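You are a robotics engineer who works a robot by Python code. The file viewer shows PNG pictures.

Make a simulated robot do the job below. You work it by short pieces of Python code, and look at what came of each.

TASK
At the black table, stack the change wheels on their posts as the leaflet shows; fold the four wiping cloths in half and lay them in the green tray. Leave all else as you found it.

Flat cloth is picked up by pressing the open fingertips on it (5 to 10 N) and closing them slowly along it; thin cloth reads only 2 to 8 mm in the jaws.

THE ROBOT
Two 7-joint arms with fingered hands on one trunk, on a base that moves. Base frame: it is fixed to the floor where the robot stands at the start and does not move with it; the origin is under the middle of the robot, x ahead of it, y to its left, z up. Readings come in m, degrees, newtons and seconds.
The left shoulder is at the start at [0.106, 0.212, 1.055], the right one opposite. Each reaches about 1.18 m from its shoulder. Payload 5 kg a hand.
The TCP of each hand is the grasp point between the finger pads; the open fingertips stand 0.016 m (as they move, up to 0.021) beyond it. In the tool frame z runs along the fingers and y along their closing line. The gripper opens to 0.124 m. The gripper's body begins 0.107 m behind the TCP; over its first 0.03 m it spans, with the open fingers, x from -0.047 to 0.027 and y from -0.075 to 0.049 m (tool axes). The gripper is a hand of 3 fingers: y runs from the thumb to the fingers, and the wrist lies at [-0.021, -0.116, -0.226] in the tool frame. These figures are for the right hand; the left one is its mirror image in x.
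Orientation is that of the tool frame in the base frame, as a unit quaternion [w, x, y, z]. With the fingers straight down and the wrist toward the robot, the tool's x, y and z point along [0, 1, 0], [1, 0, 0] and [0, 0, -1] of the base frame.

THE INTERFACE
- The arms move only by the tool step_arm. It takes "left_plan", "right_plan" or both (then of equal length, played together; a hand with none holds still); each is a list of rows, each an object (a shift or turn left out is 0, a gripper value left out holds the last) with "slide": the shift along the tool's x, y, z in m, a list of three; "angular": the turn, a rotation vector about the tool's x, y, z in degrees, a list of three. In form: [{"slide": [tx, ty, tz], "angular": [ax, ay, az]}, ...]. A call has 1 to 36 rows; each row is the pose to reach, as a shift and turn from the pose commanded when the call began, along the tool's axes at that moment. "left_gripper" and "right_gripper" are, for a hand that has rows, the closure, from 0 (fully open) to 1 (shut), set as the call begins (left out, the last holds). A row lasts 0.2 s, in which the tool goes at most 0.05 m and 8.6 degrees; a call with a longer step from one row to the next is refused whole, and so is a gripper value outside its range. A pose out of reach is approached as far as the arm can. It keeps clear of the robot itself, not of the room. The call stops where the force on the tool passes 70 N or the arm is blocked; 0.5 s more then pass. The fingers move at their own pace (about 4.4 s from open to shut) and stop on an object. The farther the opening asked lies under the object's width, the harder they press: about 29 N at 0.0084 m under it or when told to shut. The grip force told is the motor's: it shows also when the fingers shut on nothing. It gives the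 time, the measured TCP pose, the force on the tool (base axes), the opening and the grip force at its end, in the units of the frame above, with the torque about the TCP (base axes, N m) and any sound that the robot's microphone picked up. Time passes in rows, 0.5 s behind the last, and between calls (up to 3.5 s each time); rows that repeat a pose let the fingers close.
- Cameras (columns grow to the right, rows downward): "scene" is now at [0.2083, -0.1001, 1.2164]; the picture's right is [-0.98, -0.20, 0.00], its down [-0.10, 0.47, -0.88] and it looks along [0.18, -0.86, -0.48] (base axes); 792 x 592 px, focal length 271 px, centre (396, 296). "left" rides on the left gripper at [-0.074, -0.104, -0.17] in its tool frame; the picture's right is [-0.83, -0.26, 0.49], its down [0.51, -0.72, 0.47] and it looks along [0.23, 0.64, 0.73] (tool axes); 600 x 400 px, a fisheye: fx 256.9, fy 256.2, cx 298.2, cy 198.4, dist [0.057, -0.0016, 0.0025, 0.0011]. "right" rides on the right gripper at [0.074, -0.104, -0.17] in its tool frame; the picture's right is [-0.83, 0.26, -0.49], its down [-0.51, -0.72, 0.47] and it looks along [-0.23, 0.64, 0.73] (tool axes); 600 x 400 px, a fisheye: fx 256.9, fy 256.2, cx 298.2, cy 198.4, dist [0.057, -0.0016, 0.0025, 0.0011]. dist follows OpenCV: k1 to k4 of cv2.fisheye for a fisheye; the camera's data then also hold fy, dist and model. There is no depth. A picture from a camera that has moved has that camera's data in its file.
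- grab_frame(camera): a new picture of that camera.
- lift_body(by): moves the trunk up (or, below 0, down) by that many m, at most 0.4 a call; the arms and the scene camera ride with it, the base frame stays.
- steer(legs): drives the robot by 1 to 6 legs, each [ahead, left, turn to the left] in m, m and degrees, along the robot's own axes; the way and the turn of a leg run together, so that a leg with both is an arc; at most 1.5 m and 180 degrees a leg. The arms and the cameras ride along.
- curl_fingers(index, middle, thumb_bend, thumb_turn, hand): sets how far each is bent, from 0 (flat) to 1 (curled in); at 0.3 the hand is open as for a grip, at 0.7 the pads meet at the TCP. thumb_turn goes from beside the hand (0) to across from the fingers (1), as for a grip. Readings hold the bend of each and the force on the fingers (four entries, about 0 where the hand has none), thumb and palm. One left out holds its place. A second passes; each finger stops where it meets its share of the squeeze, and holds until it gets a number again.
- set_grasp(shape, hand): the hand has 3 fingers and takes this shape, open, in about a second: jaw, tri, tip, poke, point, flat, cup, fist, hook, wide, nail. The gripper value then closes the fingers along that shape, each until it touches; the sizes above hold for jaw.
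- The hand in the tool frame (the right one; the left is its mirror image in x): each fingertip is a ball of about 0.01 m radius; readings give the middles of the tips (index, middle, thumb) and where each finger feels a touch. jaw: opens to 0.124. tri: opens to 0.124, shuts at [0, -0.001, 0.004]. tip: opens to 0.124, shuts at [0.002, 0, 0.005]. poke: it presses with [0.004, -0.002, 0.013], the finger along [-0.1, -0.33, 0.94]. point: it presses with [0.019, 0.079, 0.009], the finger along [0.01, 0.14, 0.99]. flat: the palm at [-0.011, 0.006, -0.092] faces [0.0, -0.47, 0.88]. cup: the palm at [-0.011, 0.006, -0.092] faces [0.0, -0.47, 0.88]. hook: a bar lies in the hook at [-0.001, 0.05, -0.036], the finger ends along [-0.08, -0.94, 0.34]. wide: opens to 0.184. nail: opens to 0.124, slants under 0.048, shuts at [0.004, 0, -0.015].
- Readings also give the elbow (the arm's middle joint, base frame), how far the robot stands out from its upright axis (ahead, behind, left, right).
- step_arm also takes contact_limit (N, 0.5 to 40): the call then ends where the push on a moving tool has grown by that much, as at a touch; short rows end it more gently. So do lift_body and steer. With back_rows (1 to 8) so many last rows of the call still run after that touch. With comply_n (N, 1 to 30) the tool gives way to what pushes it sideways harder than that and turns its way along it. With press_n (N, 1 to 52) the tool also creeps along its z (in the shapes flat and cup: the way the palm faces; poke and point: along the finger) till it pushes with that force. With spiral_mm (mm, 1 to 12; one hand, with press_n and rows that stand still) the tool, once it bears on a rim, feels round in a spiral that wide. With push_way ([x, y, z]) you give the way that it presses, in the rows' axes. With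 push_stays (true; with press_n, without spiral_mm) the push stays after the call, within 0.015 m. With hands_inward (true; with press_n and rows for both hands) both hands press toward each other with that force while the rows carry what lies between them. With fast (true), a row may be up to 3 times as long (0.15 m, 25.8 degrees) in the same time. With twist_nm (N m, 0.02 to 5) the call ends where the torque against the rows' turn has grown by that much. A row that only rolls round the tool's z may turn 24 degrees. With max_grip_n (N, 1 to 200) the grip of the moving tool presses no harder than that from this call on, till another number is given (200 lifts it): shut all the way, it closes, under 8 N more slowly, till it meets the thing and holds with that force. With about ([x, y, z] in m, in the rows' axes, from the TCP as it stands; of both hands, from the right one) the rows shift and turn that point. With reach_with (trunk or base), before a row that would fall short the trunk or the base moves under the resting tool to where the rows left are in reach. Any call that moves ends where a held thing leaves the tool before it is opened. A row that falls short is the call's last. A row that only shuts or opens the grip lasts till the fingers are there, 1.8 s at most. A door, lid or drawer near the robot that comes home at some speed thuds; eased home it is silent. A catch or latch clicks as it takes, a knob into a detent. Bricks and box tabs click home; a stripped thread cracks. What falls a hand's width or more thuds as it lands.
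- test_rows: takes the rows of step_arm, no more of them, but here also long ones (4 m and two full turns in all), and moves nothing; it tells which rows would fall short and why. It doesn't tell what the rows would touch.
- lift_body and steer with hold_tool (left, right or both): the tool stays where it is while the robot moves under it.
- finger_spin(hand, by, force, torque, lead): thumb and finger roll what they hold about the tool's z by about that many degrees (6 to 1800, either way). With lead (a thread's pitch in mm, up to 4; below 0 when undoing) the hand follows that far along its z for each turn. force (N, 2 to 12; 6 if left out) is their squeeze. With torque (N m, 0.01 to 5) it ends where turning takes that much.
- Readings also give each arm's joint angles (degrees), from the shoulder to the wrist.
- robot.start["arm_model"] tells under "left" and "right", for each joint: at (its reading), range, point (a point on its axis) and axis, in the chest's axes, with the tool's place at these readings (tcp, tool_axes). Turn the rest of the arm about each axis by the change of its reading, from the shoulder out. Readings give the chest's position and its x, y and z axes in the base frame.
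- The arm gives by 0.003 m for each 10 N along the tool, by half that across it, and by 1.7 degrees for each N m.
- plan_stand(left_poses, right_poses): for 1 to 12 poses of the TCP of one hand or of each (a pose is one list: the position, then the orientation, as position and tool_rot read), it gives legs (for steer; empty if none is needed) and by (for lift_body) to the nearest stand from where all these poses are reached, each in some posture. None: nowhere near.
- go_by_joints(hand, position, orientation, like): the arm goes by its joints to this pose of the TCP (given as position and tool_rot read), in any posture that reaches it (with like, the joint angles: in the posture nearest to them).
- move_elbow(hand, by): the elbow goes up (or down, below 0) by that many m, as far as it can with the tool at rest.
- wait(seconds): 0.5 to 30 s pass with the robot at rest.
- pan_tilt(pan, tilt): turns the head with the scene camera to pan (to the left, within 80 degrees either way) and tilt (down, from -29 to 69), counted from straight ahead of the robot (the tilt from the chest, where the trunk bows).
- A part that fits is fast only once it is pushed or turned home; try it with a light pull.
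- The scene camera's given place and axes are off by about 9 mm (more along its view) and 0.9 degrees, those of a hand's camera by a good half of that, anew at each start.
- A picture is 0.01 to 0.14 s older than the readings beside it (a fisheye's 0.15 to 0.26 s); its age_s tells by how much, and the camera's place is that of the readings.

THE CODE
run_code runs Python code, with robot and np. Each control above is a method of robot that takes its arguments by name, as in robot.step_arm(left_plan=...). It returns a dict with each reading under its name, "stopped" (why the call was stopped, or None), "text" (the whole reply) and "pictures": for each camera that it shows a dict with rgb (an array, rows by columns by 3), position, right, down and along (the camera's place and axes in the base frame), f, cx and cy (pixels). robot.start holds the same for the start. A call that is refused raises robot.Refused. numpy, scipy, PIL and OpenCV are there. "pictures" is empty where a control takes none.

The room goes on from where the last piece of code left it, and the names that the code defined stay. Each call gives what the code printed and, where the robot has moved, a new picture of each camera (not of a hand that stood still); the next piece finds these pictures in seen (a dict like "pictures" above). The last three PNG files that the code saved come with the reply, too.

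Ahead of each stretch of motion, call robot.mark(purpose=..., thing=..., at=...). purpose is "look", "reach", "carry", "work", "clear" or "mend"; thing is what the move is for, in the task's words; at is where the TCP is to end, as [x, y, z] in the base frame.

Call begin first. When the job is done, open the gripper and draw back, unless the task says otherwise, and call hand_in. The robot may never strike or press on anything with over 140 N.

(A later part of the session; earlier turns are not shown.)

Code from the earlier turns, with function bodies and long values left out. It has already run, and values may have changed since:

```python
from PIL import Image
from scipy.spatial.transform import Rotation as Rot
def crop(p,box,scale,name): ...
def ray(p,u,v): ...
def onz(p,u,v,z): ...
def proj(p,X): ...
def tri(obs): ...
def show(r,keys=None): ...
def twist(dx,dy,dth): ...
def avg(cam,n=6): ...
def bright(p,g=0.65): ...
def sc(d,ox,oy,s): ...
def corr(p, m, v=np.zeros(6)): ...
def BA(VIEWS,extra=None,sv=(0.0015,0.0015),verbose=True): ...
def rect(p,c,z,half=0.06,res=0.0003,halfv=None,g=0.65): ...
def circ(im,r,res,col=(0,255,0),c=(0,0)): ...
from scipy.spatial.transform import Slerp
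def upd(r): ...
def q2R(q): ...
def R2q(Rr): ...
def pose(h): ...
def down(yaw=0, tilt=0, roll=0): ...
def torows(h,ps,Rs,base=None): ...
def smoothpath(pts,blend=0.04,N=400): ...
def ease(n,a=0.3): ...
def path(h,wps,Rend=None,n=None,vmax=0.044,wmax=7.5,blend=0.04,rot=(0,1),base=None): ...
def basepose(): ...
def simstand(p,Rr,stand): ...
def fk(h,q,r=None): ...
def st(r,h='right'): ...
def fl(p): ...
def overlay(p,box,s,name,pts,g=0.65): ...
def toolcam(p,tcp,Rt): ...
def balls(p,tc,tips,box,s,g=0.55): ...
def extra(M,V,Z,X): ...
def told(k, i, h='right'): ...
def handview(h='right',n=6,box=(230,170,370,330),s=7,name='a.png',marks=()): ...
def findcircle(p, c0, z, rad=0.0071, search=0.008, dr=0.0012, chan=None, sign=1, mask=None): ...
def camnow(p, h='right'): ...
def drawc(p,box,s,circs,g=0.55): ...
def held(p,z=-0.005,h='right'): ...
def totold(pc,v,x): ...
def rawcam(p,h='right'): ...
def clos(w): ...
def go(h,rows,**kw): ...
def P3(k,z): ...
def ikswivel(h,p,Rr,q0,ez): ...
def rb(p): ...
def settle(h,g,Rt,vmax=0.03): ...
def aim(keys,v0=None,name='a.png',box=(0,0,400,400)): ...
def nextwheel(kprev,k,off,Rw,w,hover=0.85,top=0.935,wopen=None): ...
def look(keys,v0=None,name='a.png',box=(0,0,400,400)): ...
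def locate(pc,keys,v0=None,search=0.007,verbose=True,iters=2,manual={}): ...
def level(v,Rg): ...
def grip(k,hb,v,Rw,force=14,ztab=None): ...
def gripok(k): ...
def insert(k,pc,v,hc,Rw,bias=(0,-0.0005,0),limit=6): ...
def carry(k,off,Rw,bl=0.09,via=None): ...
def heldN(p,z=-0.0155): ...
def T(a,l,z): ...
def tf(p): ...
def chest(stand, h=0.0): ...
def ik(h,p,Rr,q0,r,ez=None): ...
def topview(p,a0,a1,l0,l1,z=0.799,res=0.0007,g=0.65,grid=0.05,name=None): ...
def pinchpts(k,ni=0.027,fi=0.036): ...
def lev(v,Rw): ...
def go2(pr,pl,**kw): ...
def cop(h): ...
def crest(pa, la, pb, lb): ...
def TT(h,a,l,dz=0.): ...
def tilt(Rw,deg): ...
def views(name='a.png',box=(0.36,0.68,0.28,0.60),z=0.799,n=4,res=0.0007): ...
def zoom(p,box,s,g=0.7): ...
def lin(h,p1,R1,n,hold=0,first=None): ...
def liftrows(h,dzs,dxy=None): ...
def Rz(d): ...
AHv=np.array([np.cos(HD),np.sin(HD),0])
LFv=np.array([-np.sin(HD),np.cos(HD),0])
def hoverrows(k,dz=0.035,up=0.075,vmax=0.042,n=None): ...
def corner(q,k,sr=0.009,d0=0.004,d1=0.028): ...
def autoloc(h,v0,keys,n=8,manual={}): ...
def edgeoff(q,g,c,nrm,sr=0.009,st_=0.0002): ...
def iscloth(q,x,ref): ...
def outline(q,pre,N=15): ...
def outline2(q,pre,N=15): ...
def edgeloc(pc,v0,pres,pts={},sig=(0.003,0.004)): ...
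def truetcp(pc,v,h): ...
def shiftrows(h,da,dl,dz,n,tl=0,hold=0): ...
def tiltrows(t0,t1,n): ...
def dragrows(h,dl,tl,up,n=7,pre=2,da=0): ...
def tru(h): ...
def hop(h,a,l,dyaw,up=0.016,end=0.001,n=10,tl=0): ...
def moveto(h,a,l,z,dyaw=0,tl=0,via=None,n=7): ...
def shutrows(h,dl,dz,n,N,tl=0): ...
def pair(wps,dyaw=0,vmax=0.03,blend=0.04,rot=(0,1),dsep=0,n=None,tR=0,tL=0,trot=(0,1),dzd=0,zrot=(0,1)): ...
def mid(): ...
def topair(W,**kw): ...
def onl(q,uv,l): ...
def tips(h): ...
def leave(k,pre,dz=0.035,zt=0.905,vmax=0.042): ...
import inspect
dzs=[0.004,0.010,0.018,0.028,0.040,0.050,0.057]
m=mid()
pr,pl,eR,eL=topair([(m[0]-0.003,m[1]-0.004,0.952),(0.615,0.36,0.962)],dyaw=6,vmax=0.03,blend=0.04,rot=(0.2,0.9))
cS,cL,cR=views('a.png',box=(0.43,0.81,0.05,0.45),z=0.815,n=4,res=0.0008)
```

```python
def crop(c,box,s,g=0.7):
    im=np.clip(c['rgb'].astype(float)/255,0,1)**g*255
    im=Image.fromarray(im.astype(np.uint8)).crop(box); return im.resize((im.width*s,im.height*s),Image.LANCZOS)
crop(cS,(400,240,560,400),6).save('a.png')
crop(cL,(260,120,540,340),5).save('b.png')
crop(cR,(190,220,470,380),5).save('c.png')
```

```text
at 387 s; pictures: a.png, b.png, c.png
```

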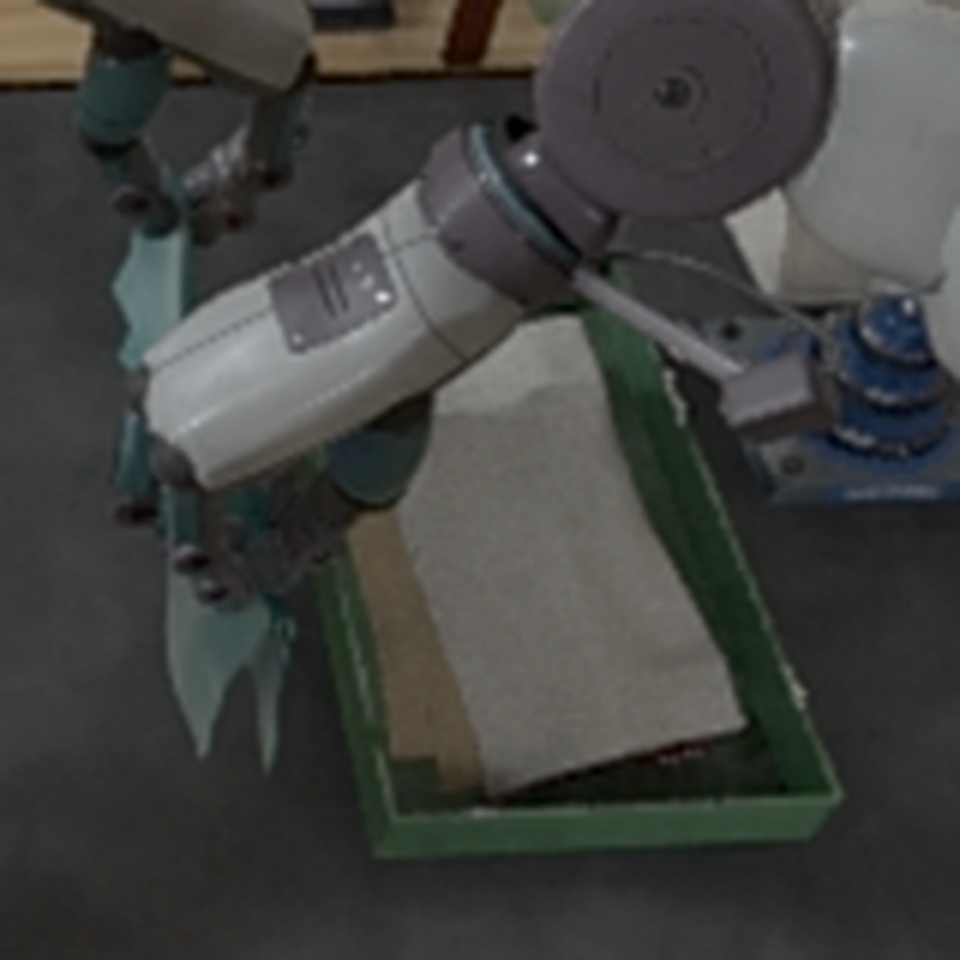

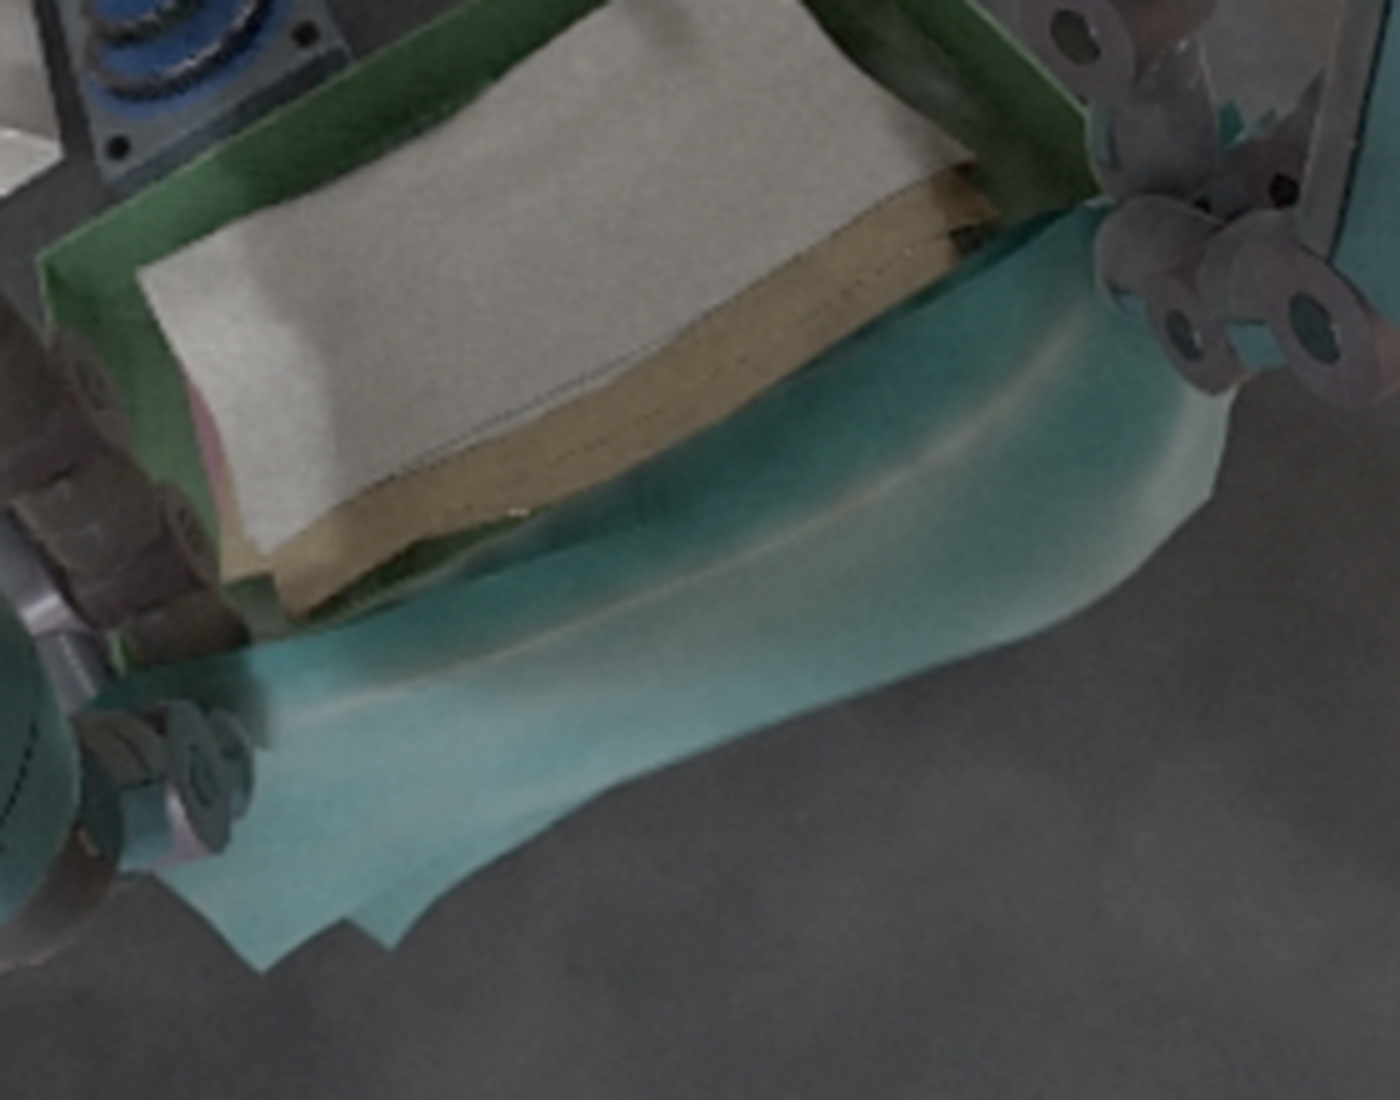

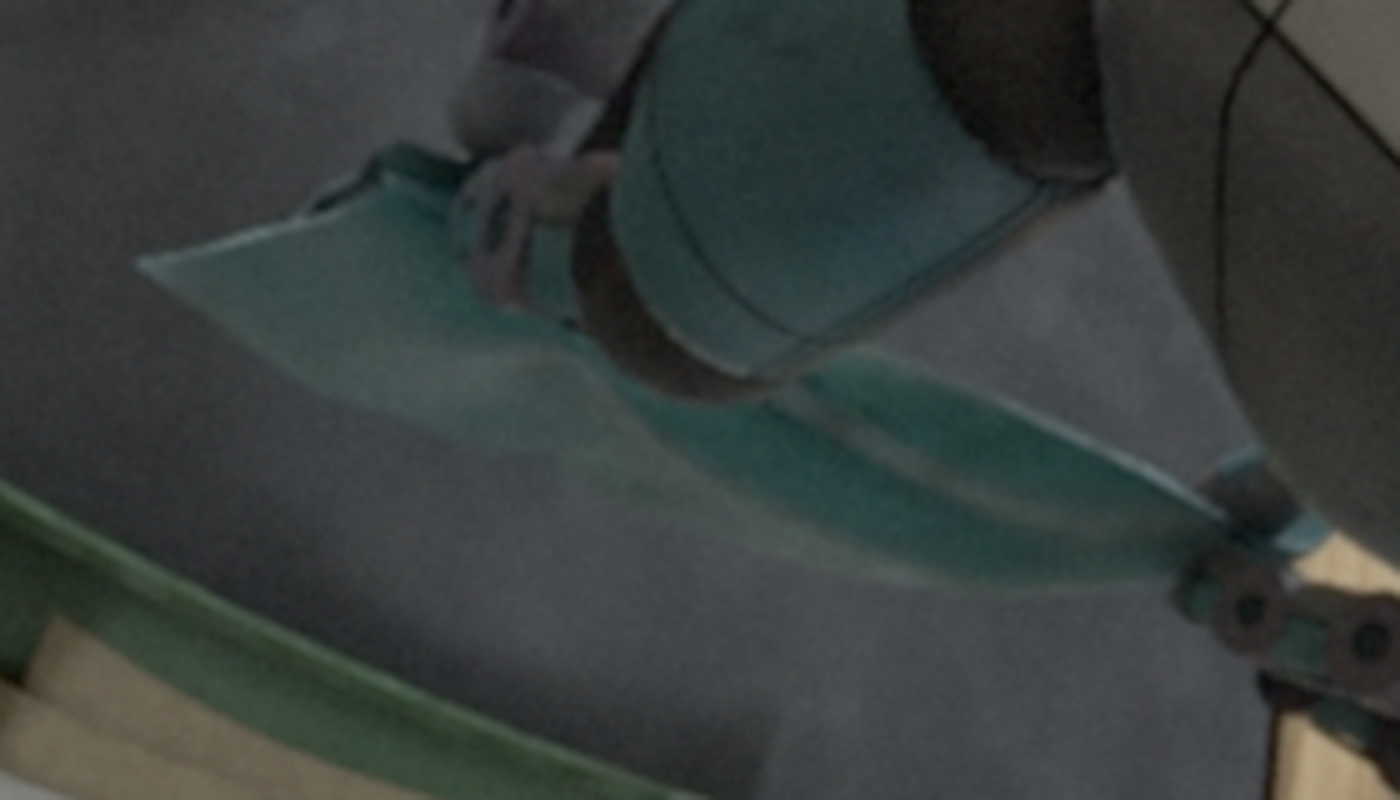

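```python
from scipy.optimize import least_squares
def tri2(obs,x0):
    f=lambda x:np.concatenate([proj(c,T(*x))[0]-np.array(uv) for c,uv in obs])
    s=least_squares(f,x0); return np.round(s.x,4),np.round(s.fun,1)
print('near right',tri2([(cS,(444.7,368.7)),(cR,(217.4,273))],[0.49,0.35,0.85]))
print('far A',tri2([(cS,(418.8,288.3)),(cL,(312.4,314.6))],[0.74,0.36,0.85]))
print('far B',tri2([(cS,(420,299.5)),(cL,(338.2,309.8))],[0.72,0.36,0.85]))
print('near left',tri2([(cS,(433.8,366.5)),(cL,(502,219))],[0.49,0.37,0.85]))
# white corners
print('white far fold',tri2([(cS,(400+580/6,240+315/6)),(cL,(260+138/5,120+270/5))],[0.74,0.11,0.83]))
print('white near free',tri2([(cS,(400+492/6,240+797/6)),(cL,(260+975/5,120+158/5))],[0.49,0.23,0.81]))
```

```text
near right (array([0.4772, 0.3415, 0.8604]), array([-1.2, -1.5, -0.8,  0.1]))
far A (array([0.7536, 0.3765, 0.8557]), array([-0.3,  0.2, -0.1, -0.1]))
far B (array([0.7314, 0.3737, 0.8251]), array([-0.6,  0.2, -0.1, -0.2]))
near left (array([0.4995, 0.3588, 0.8194]), array([-0.,  0., -0., -0.]))
white far fold (array([0.7516, 0.1113, 0.8249]), array([ 0.1, -0.3,  0.2,  0.1]))
white near free (array([0.4841, 0.2238, 0.7987]), array([ 0.1, -0.1,  0.1,  0.1]))
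at 387 s; pictures: none, as the robot has not moved
```

```python
W=[(0.617,0.285,0.953),(0.618,0.256,0.931),(0.618,0.215,0.916),(0.618,0.175,0.894),(0.618,0.149,0.869),(0.618,0.139,0.851)]
pr,pl,eR,eL=topair(W,vmax=0.018,blend=0.02,tR=-8,tL=8,trot=(0.6,1))
print(len(pr), robot.test_rows(right_plan=pr,left_plan=pl)['text'])
robot.mark(purpose="carry",thing="teal wiping cloth",at=[float(x) for x in eR])
r=go2(pr,pl)
print(tru('right'),tru('left'))
cS,cL,cR=views('a.png',box=(0.43,0.81,0.03,0.35),z=0.815,n=4,res=0.0007)
```

```text
18 every row is in reach
left fingertips at the last pose, as now bent (base frame): [[0.133, -0.991, 0.844], [0.139, -1.015, 0.844], [0.153, -0.995, 0.848]]
right fingertips at the last pose, as now bent (base frame): [[0.107, -0.802, 0.839], [0.11, -0.825, 0.84], [0.091, -0.814, 0.839]]
t 393.0 stopped None | pos [0.1028, -0.8114, 0.8425] F [-0.3, 0.5, 0.2] T [-0.11, 0.0, -0.07] w 0.0013 g 12.0
   tips [[0.008, 0.0049, 0.0039], [-0.0153, 0.0033, 0.0029], [0.0, -0.0133, 0.0011]] ff [0.0, 0.1, 0.0, 0.0, 0.0, 0.0] q [65.2, 59.1, -78.3, 92.1, 118.4, -63.9, -89.6] elbow [-0.2178, -0.4909, 1.204]
t 393.0 stopped None | pos [0.1432, -0.9977, 0.8486] F [-0.1, 0.0, 0.4] T [-0.03, -0.06, 0.01] w 0.0057 g 12.5
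   tips [[-0.0094, 0.0097, 0.0039], [0.016, 0.0092, 0.0041], [-0.0006, -0.0098, 0.0018]] ff [0.1, 0.0, 0.0, 0.0, 0.0, 0.0] q [65.6, 1.0, -60.8, 59.8, 59.7, -66.6, -28.9] elbow [0.562, -0.71, 1.0952]
[0.52060399 0.14139111 0.85118465] [0.71523636 0.13573476 0.85051219]
at 393 s; pictures: scene, right, left, a.png
```

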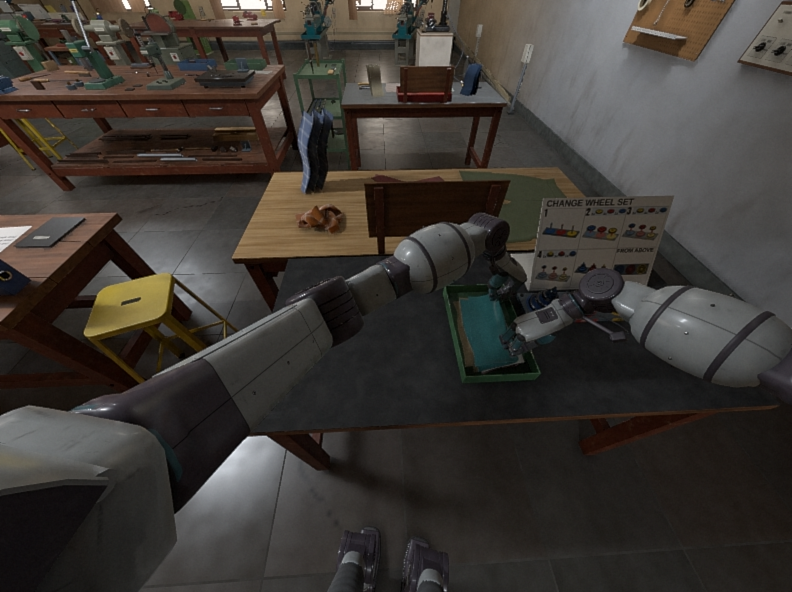

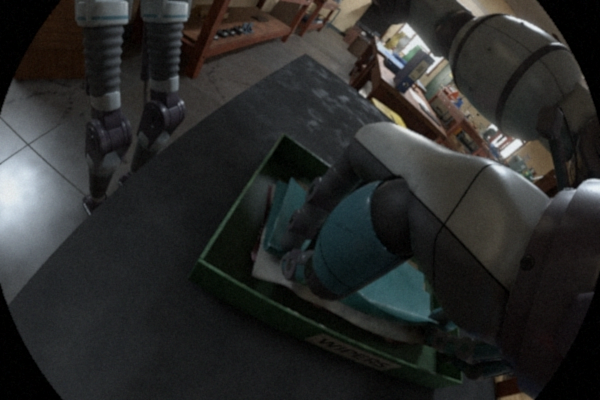

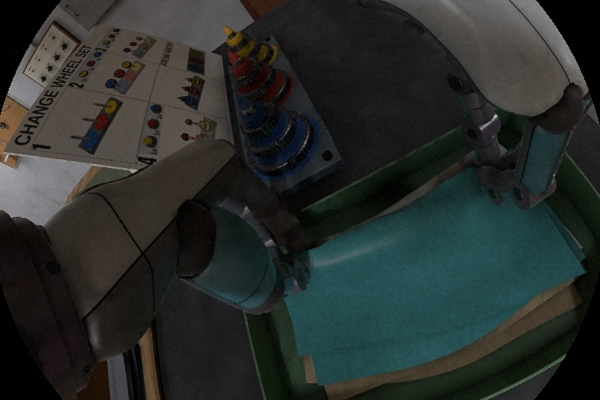

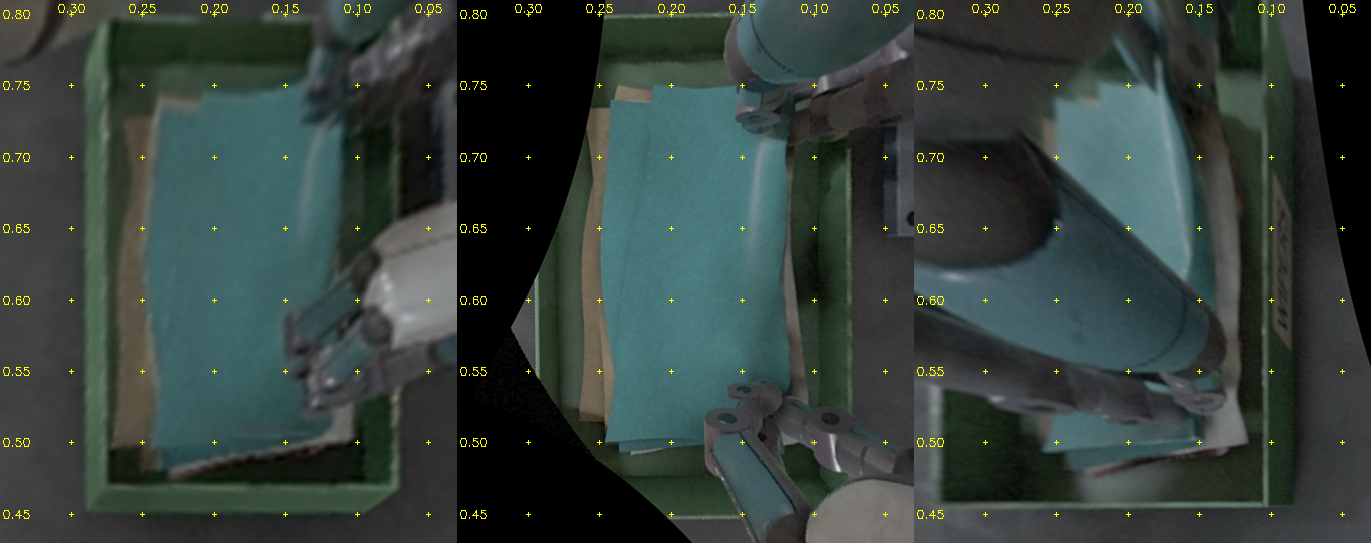

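```python
import linecache
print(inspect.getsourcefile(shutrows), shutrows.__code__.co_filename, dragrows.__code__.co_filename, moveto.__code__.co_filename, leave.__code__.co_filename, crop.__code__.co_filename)
ks=[k for k in linecache.cache if k.startswith('<')]
print(len(ks), ks[-5:])
Image.fromarray(topview(cL,0.46,0.79,0.07,0.30,z=0.814,res=0.0003)).save('a.png')
crop(cS,(430,260,560,395),7).save('b.png')
```

```text
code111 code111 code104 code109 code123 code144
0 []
at 393 s; pictures: a.png, b.png
```

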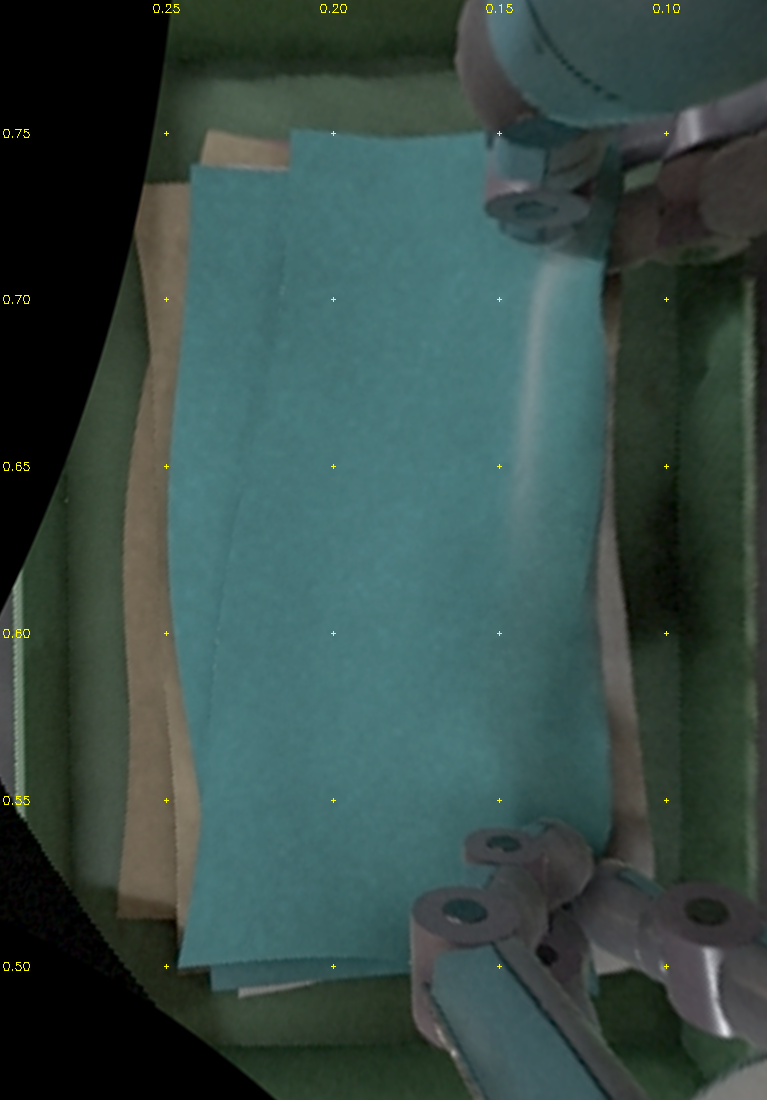

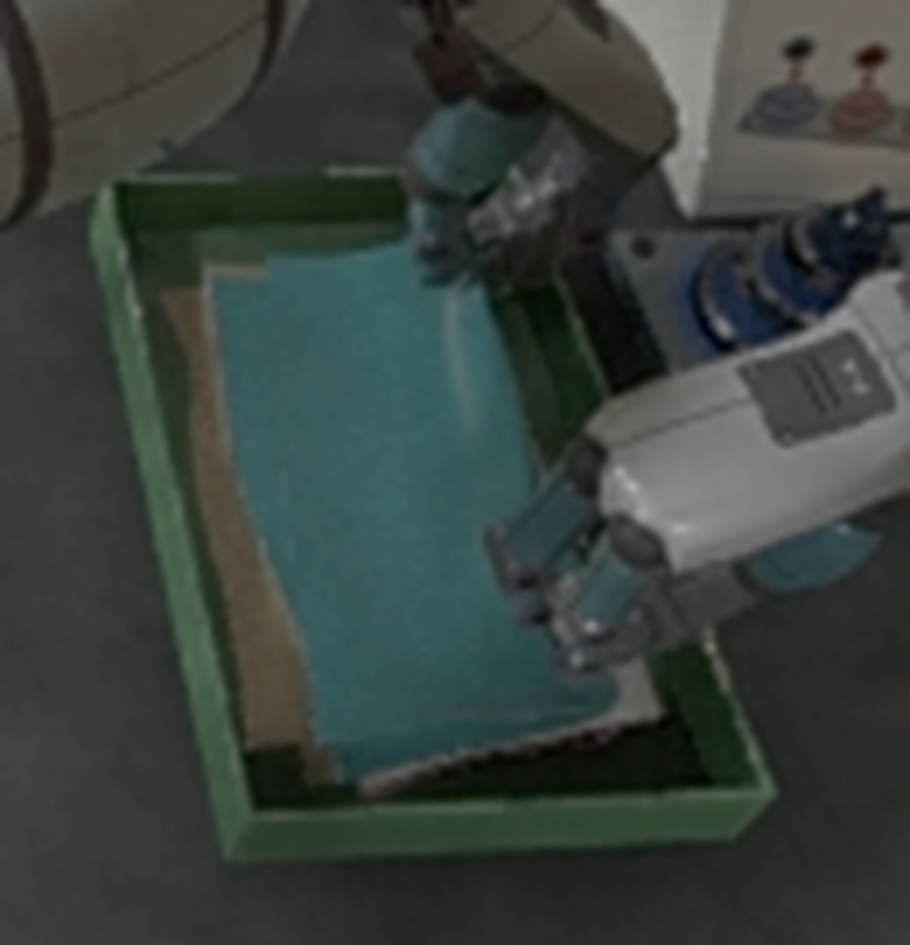

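```python
p0,R0=pose('left'); t=tru('left'); R1=tilt(R0,-28)
print([tf(x).round(4) for x in tips('left')])
ball=T(0.720,0.190,0.815+0.010+0.011); e_true=ball-R1.apply([0,-0.040,0.005]); e=p0+(e_true-T(*t))
print('end tcp',tf(e_true),'fingers',tf(e_true+R1.apply([0,0.04,0.007])))
sl=Slerp([0,1],Rot.concatenate([R0,R1])); n=12; ps=[];Rs=[]
for i in range(1,n+1):
    u=i/n; s=np.clip((u-0.15)/0.85,0,1); s=s*s*(3-2*s); zb=0.004*np.sin(np.pi*u)
    ps.append(p0+(e-p0)*s+[0,0,zb]); Rs.append(sl(s))
    w=min(0.06,0.028*0.2*i); q=T(*t)+ps[-1]-p0
    print(i,tf(q+Rs[-1].apply([0,0.01+w/2,0.006])).round(3),tf(q+Rs[-1].apply([0,-0.01-w/2,0.004])).round(3))
rowsA=torows('left',ps,Rs)
print(robot.test_rows(left_plan=rowsA)['text'])
```

```text
[array([0.7065, 0.126 , 0.8454]), array([0.7318, 0.1282, 0.8453]), array([0.714 , 0.1456, 0.8499])]
end tcp [0.72213299 0.15430146 0.85460281] fingers [0.72437718 0.11442795 0.86195585]
1 [0.716 0.124 0.844] [0.714 0.149 0.849]
2 [0.716 0.121 0.845] [0.714 0.152 0.851]
3 [0.716 0.119 0.845] [0.714 0.155 0.852]
4 [0.717 0.117 0.847] [0.715 0.159 0.852]
5 [0.718 0.116 0.849] [0.716 0.164 0.852]
6 [0.719 0.116 0.851] [0.716 0.169 0.851]
7 [0.72  0.115 0.854] [0.717 0.174 0.849]
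8 [0.722 0.115 0.857] [0.718 0.179 0.847]
9 [0.723 0.115 0.86 ] [0.719 0.183 0.844]
10 [0.724 0.114 0.862] [0.719 0.187 0.841]
11 [0.724 0.114 0.863] [0.72  0.19  0.838]
12 [0.724 0.115 0.863] [0.72  0.19  0.837]
every row is in reach
left fingertips at the last pose, as now bent (base frame): [[0.151, -0.995, 0.853], [0.157, -1.02, 0.852], [0.171, -0.999, 0.848]]
at 393 s; pictures: scene
```

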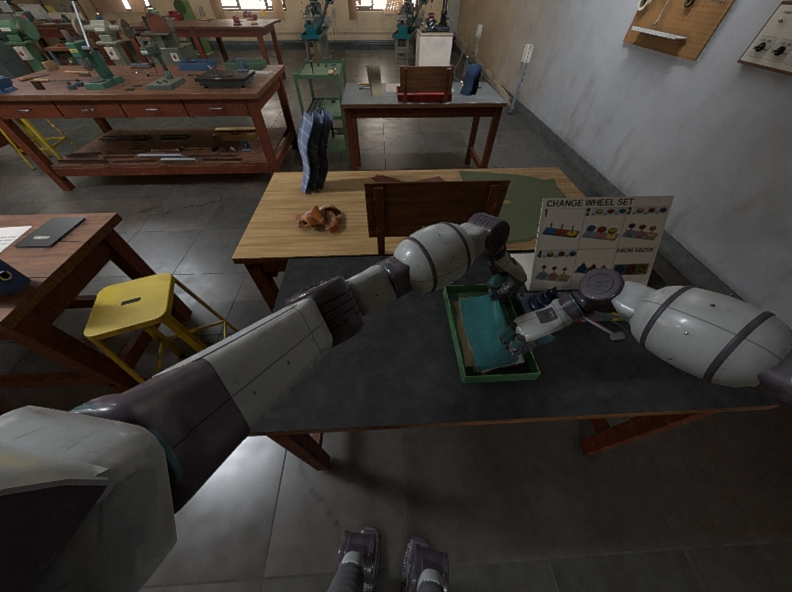

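```python
robot.mark(purpose='reach',thing='far top corner of the teal wiping cloth',at=[float(v) for v in e])
r=go('left',rowsA,left_gripper=clos(0.06)); st(r,'left')
print([tf(x).round(4) for x in tips('left')])
cS,cL,cR=views('a.png',box=(0.44,0.80,0.06,0.32),z=0.814,n=6,res=0.0005)
Image.fromarray(zoom(cL,(200,60,600,400),3)).save('b.png')
Image.fromarray(zoom(cS,(430,260,560,395),7)).save('c.png')
```

```text
t 395.8 stopped None | pos [0.1631, -1.0013, 0.8533] F [-0.2, 0.0, 0.1] T [0.0, -0.05, -0.01] w 0.0574 g 0.1
   tips [[-0.0089, 0.0405, 0.0048], [0.0154, 0.0385, 0.0049], [0.0, -0.0412, 0.0036]] ff [0.0, 0.0, 0.0, 0.0, 0.0, 0.0] q [53.3, 9.5, -49.4, 70.1, 74.8, -49.3, -47.6] elbow [0.642, -0.6521, 1.023]
[array([0.7157, 0.1154, 0.8658]), array([0.7399, 0.1188, 0.8652]), array([0.7197, 0.1927, 0.8382])]
at 396 s; pictures: scene, left, a.png, b.png, c.png
```

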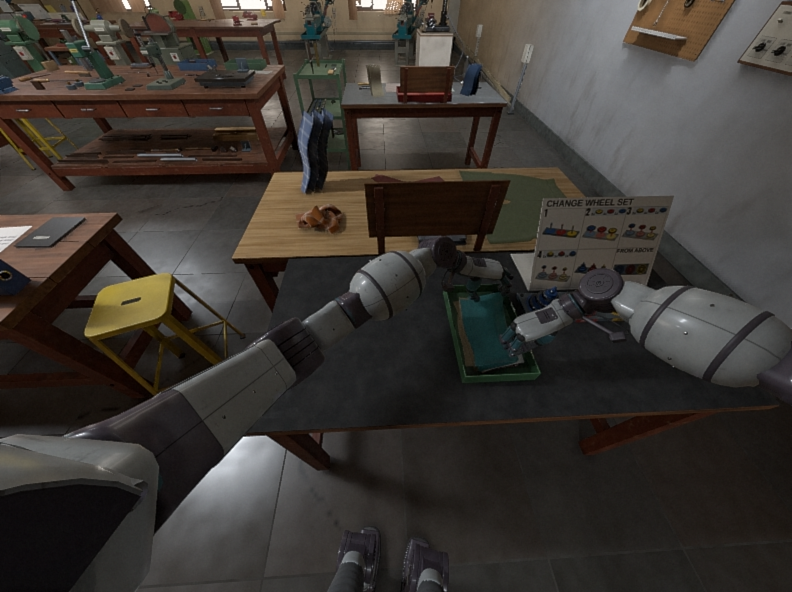

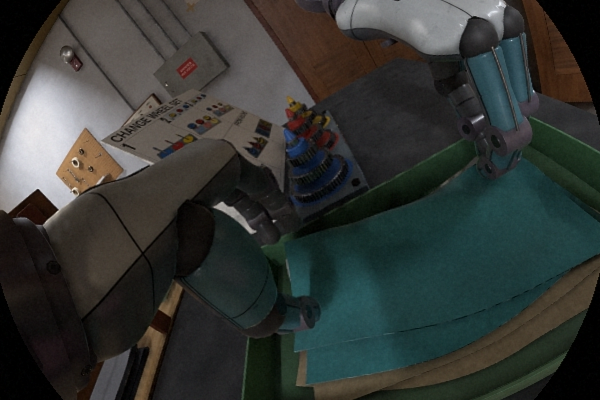

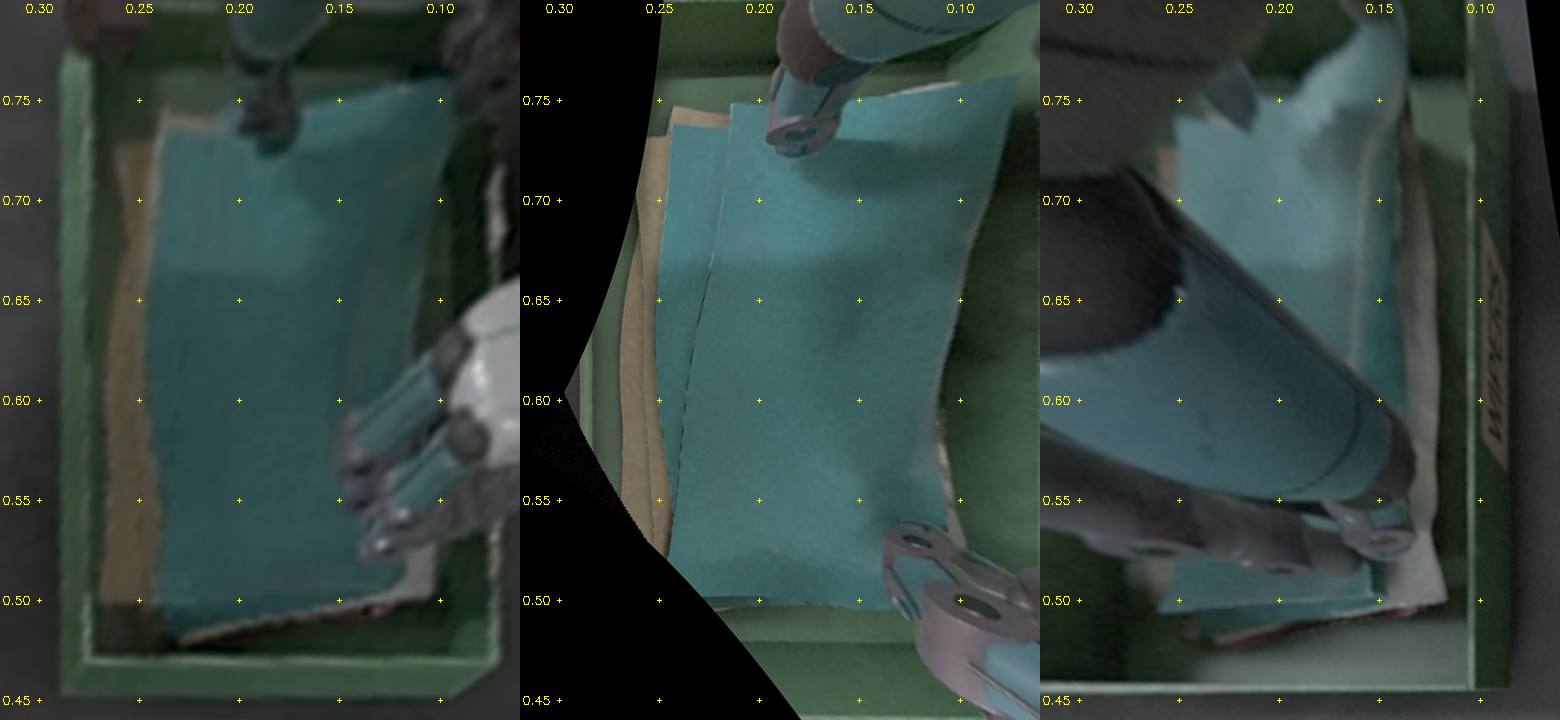

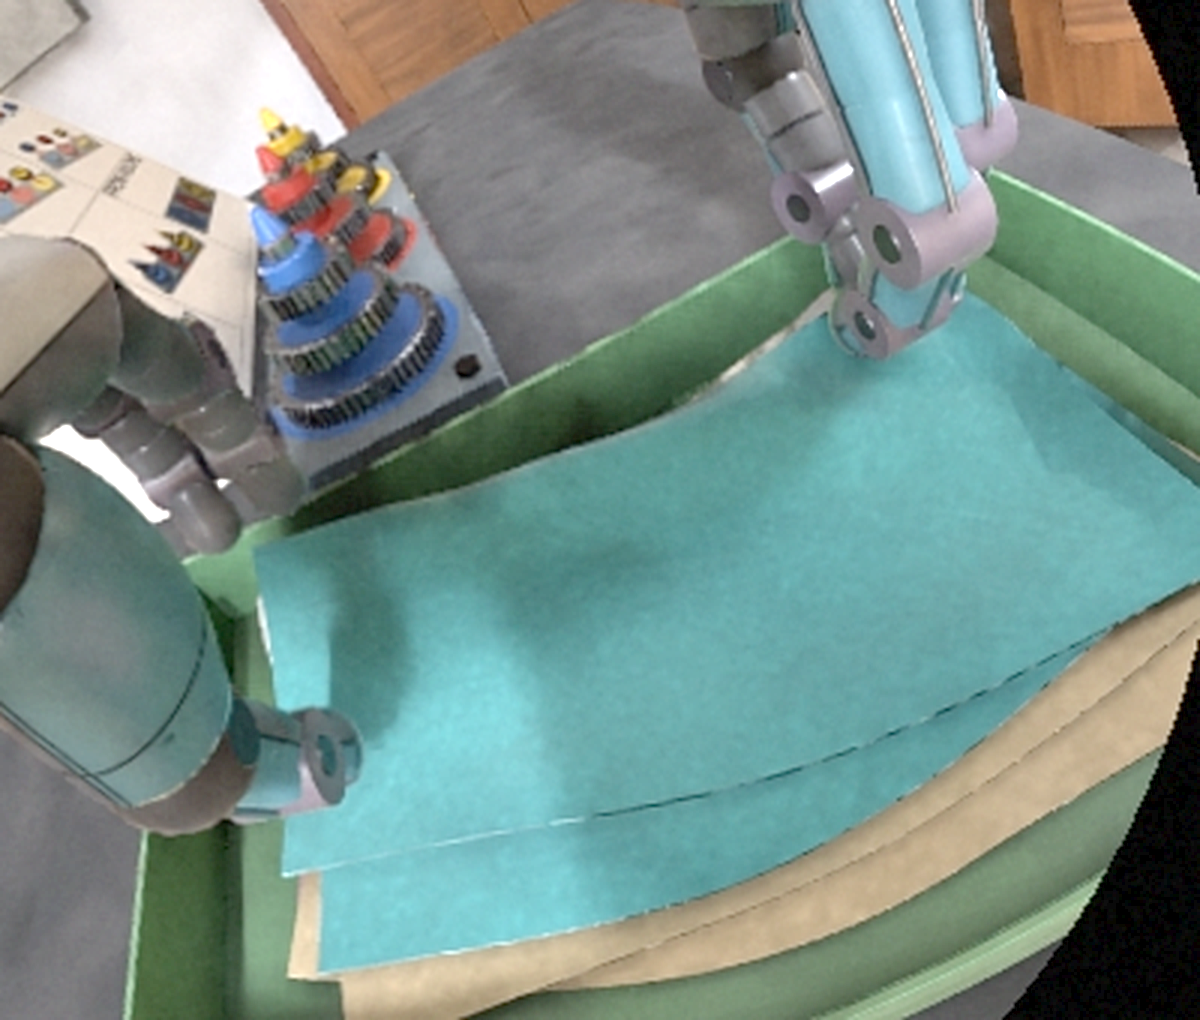

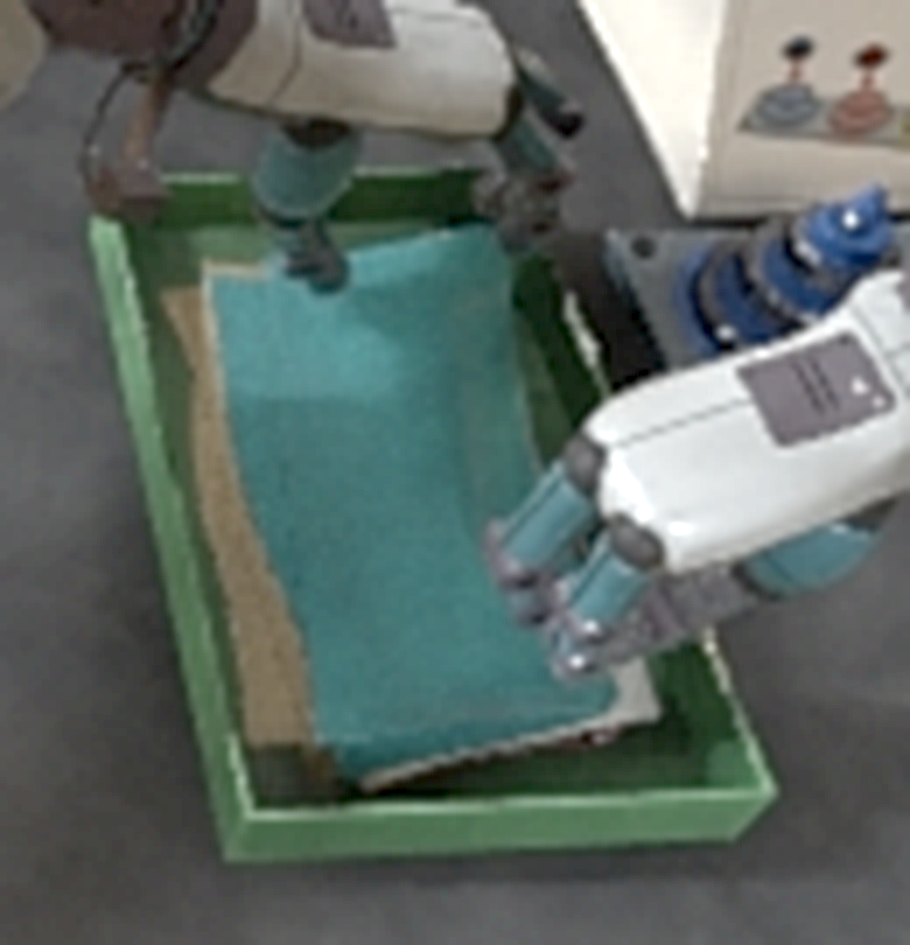

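```python
p0,R0=pose('left'); d=0.002*AHv+0.002*LFv
zs=[0.003,0.007,0.010]+list(np.arange(0.0115,0.027,0.0009))
ps=[p0+d*min(1,(i+1)/3)-[0,0,z] for i,z in enumerate(zs)]
robot.mark(purpose='work',thing='draw the top layer of the teal wiping cloth even',at=[float(v) for v in p0+0.027*LFv-[0,0,0.017]])
r=go('left',torows('left',ps,[R0]*len(ps)),contact_limit=1.0); st(r,'left'); print([tf(x).round(4) for x in tips('left')])
print(r['text'][:300])
if r['stopped']:
    r=go('left',shiftrows('left',-0.007,0.027,-0.001,7)); st(r,'left'); print([tf(x).round(4) for x in tips('left')])
cS,cL,cR=views('a.png',box=(0.44,0.80,0.06,0.32),z=0.814,n=6,res=0.0005)
Image.fromarray(zoom(cL,(200,60,600,400),3)).save('b.png')
Image.fromarray(zoom(cS,(430,260,560,395),7)).save('c.png')
```

```text
t 398.0 stopped stopped in row 9 (left hand): the force on the tool changed by as much as was asked; the commanded pose now lies on the row's line, as far along as the tool got | pos [0.1652, -1.0036, 0.8392] F [0.0, -0.3, 1.0] T [-0.01, -0.06, 0.0] w 0.0592 g 0.1
   tips [[-0.0089, 0.0405, 0.0048], [0.0154, 0.0385, 0.0049], [0.0, -0.0412, 0.0036]] ff [0.0, 0.0, 0.0, 0.0, 0.0, 0.0] q [53.0, 9.1, -49.2, 68.3, 75.5, -48.9, -49.8] elbow [0.6381, -0.6499, 1.0201]
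   extra {'stopped in row 9 (left hand)': "the force on the tool changed by as much as was asked; the commanded pose now lies on the row's line, as far along as the tool got"}
[array([0.7183, 0.1171, 0.8517]), array([0.7425, 0.1206, 0.851 ]), array([0.7223, 0.1945, 0.8241])]
time: 398.0
left_position: [0.1652, -1.0036, 0.8392]
left_tool_rot: [0.133, 0.765, -0.62, -0.111]
left_contact_force: [0.0, -0.3, 1.0]
left_ft_torque: [-0.01, -0.06, 0.0]
left_width: 0.0592
left_grip_force: 0.1
left_shape: jaw
left_bend: [0.5, 0.51, 0.51, 1.0]
left_finger forces: [0.0, 0.0, 0.0, 0.0
t 399.8 stopped None | pos [0.1913, -0.9925, 0.8385] F [-0.5, 0.3, 1.0] T [-0.02, -0.04, 0.03] w 0.0589 g 0.0
   tips [[-0.0089, 0.0405, 0.0048], [0.0154, 0.0385, 0.0049], [-0.0002, -0.0399, 0.0036]] ff [0.0, 0.1, 0.0, 0.0, 0.0, 0.0] q [51.2, 12.1, -48.6, 72.5, 75.6, -49.4, -48.9] elbow [0.664, -0.6379, 1.013]
[array([0.7113, 0.1446, 0.851 ]), array([0.7355, 0.1481, 0.8503]), array([0.7152, 0.2207, 0.8239])]
at 400 s; pictures: scene, left, a.png, b.png, c.png
```

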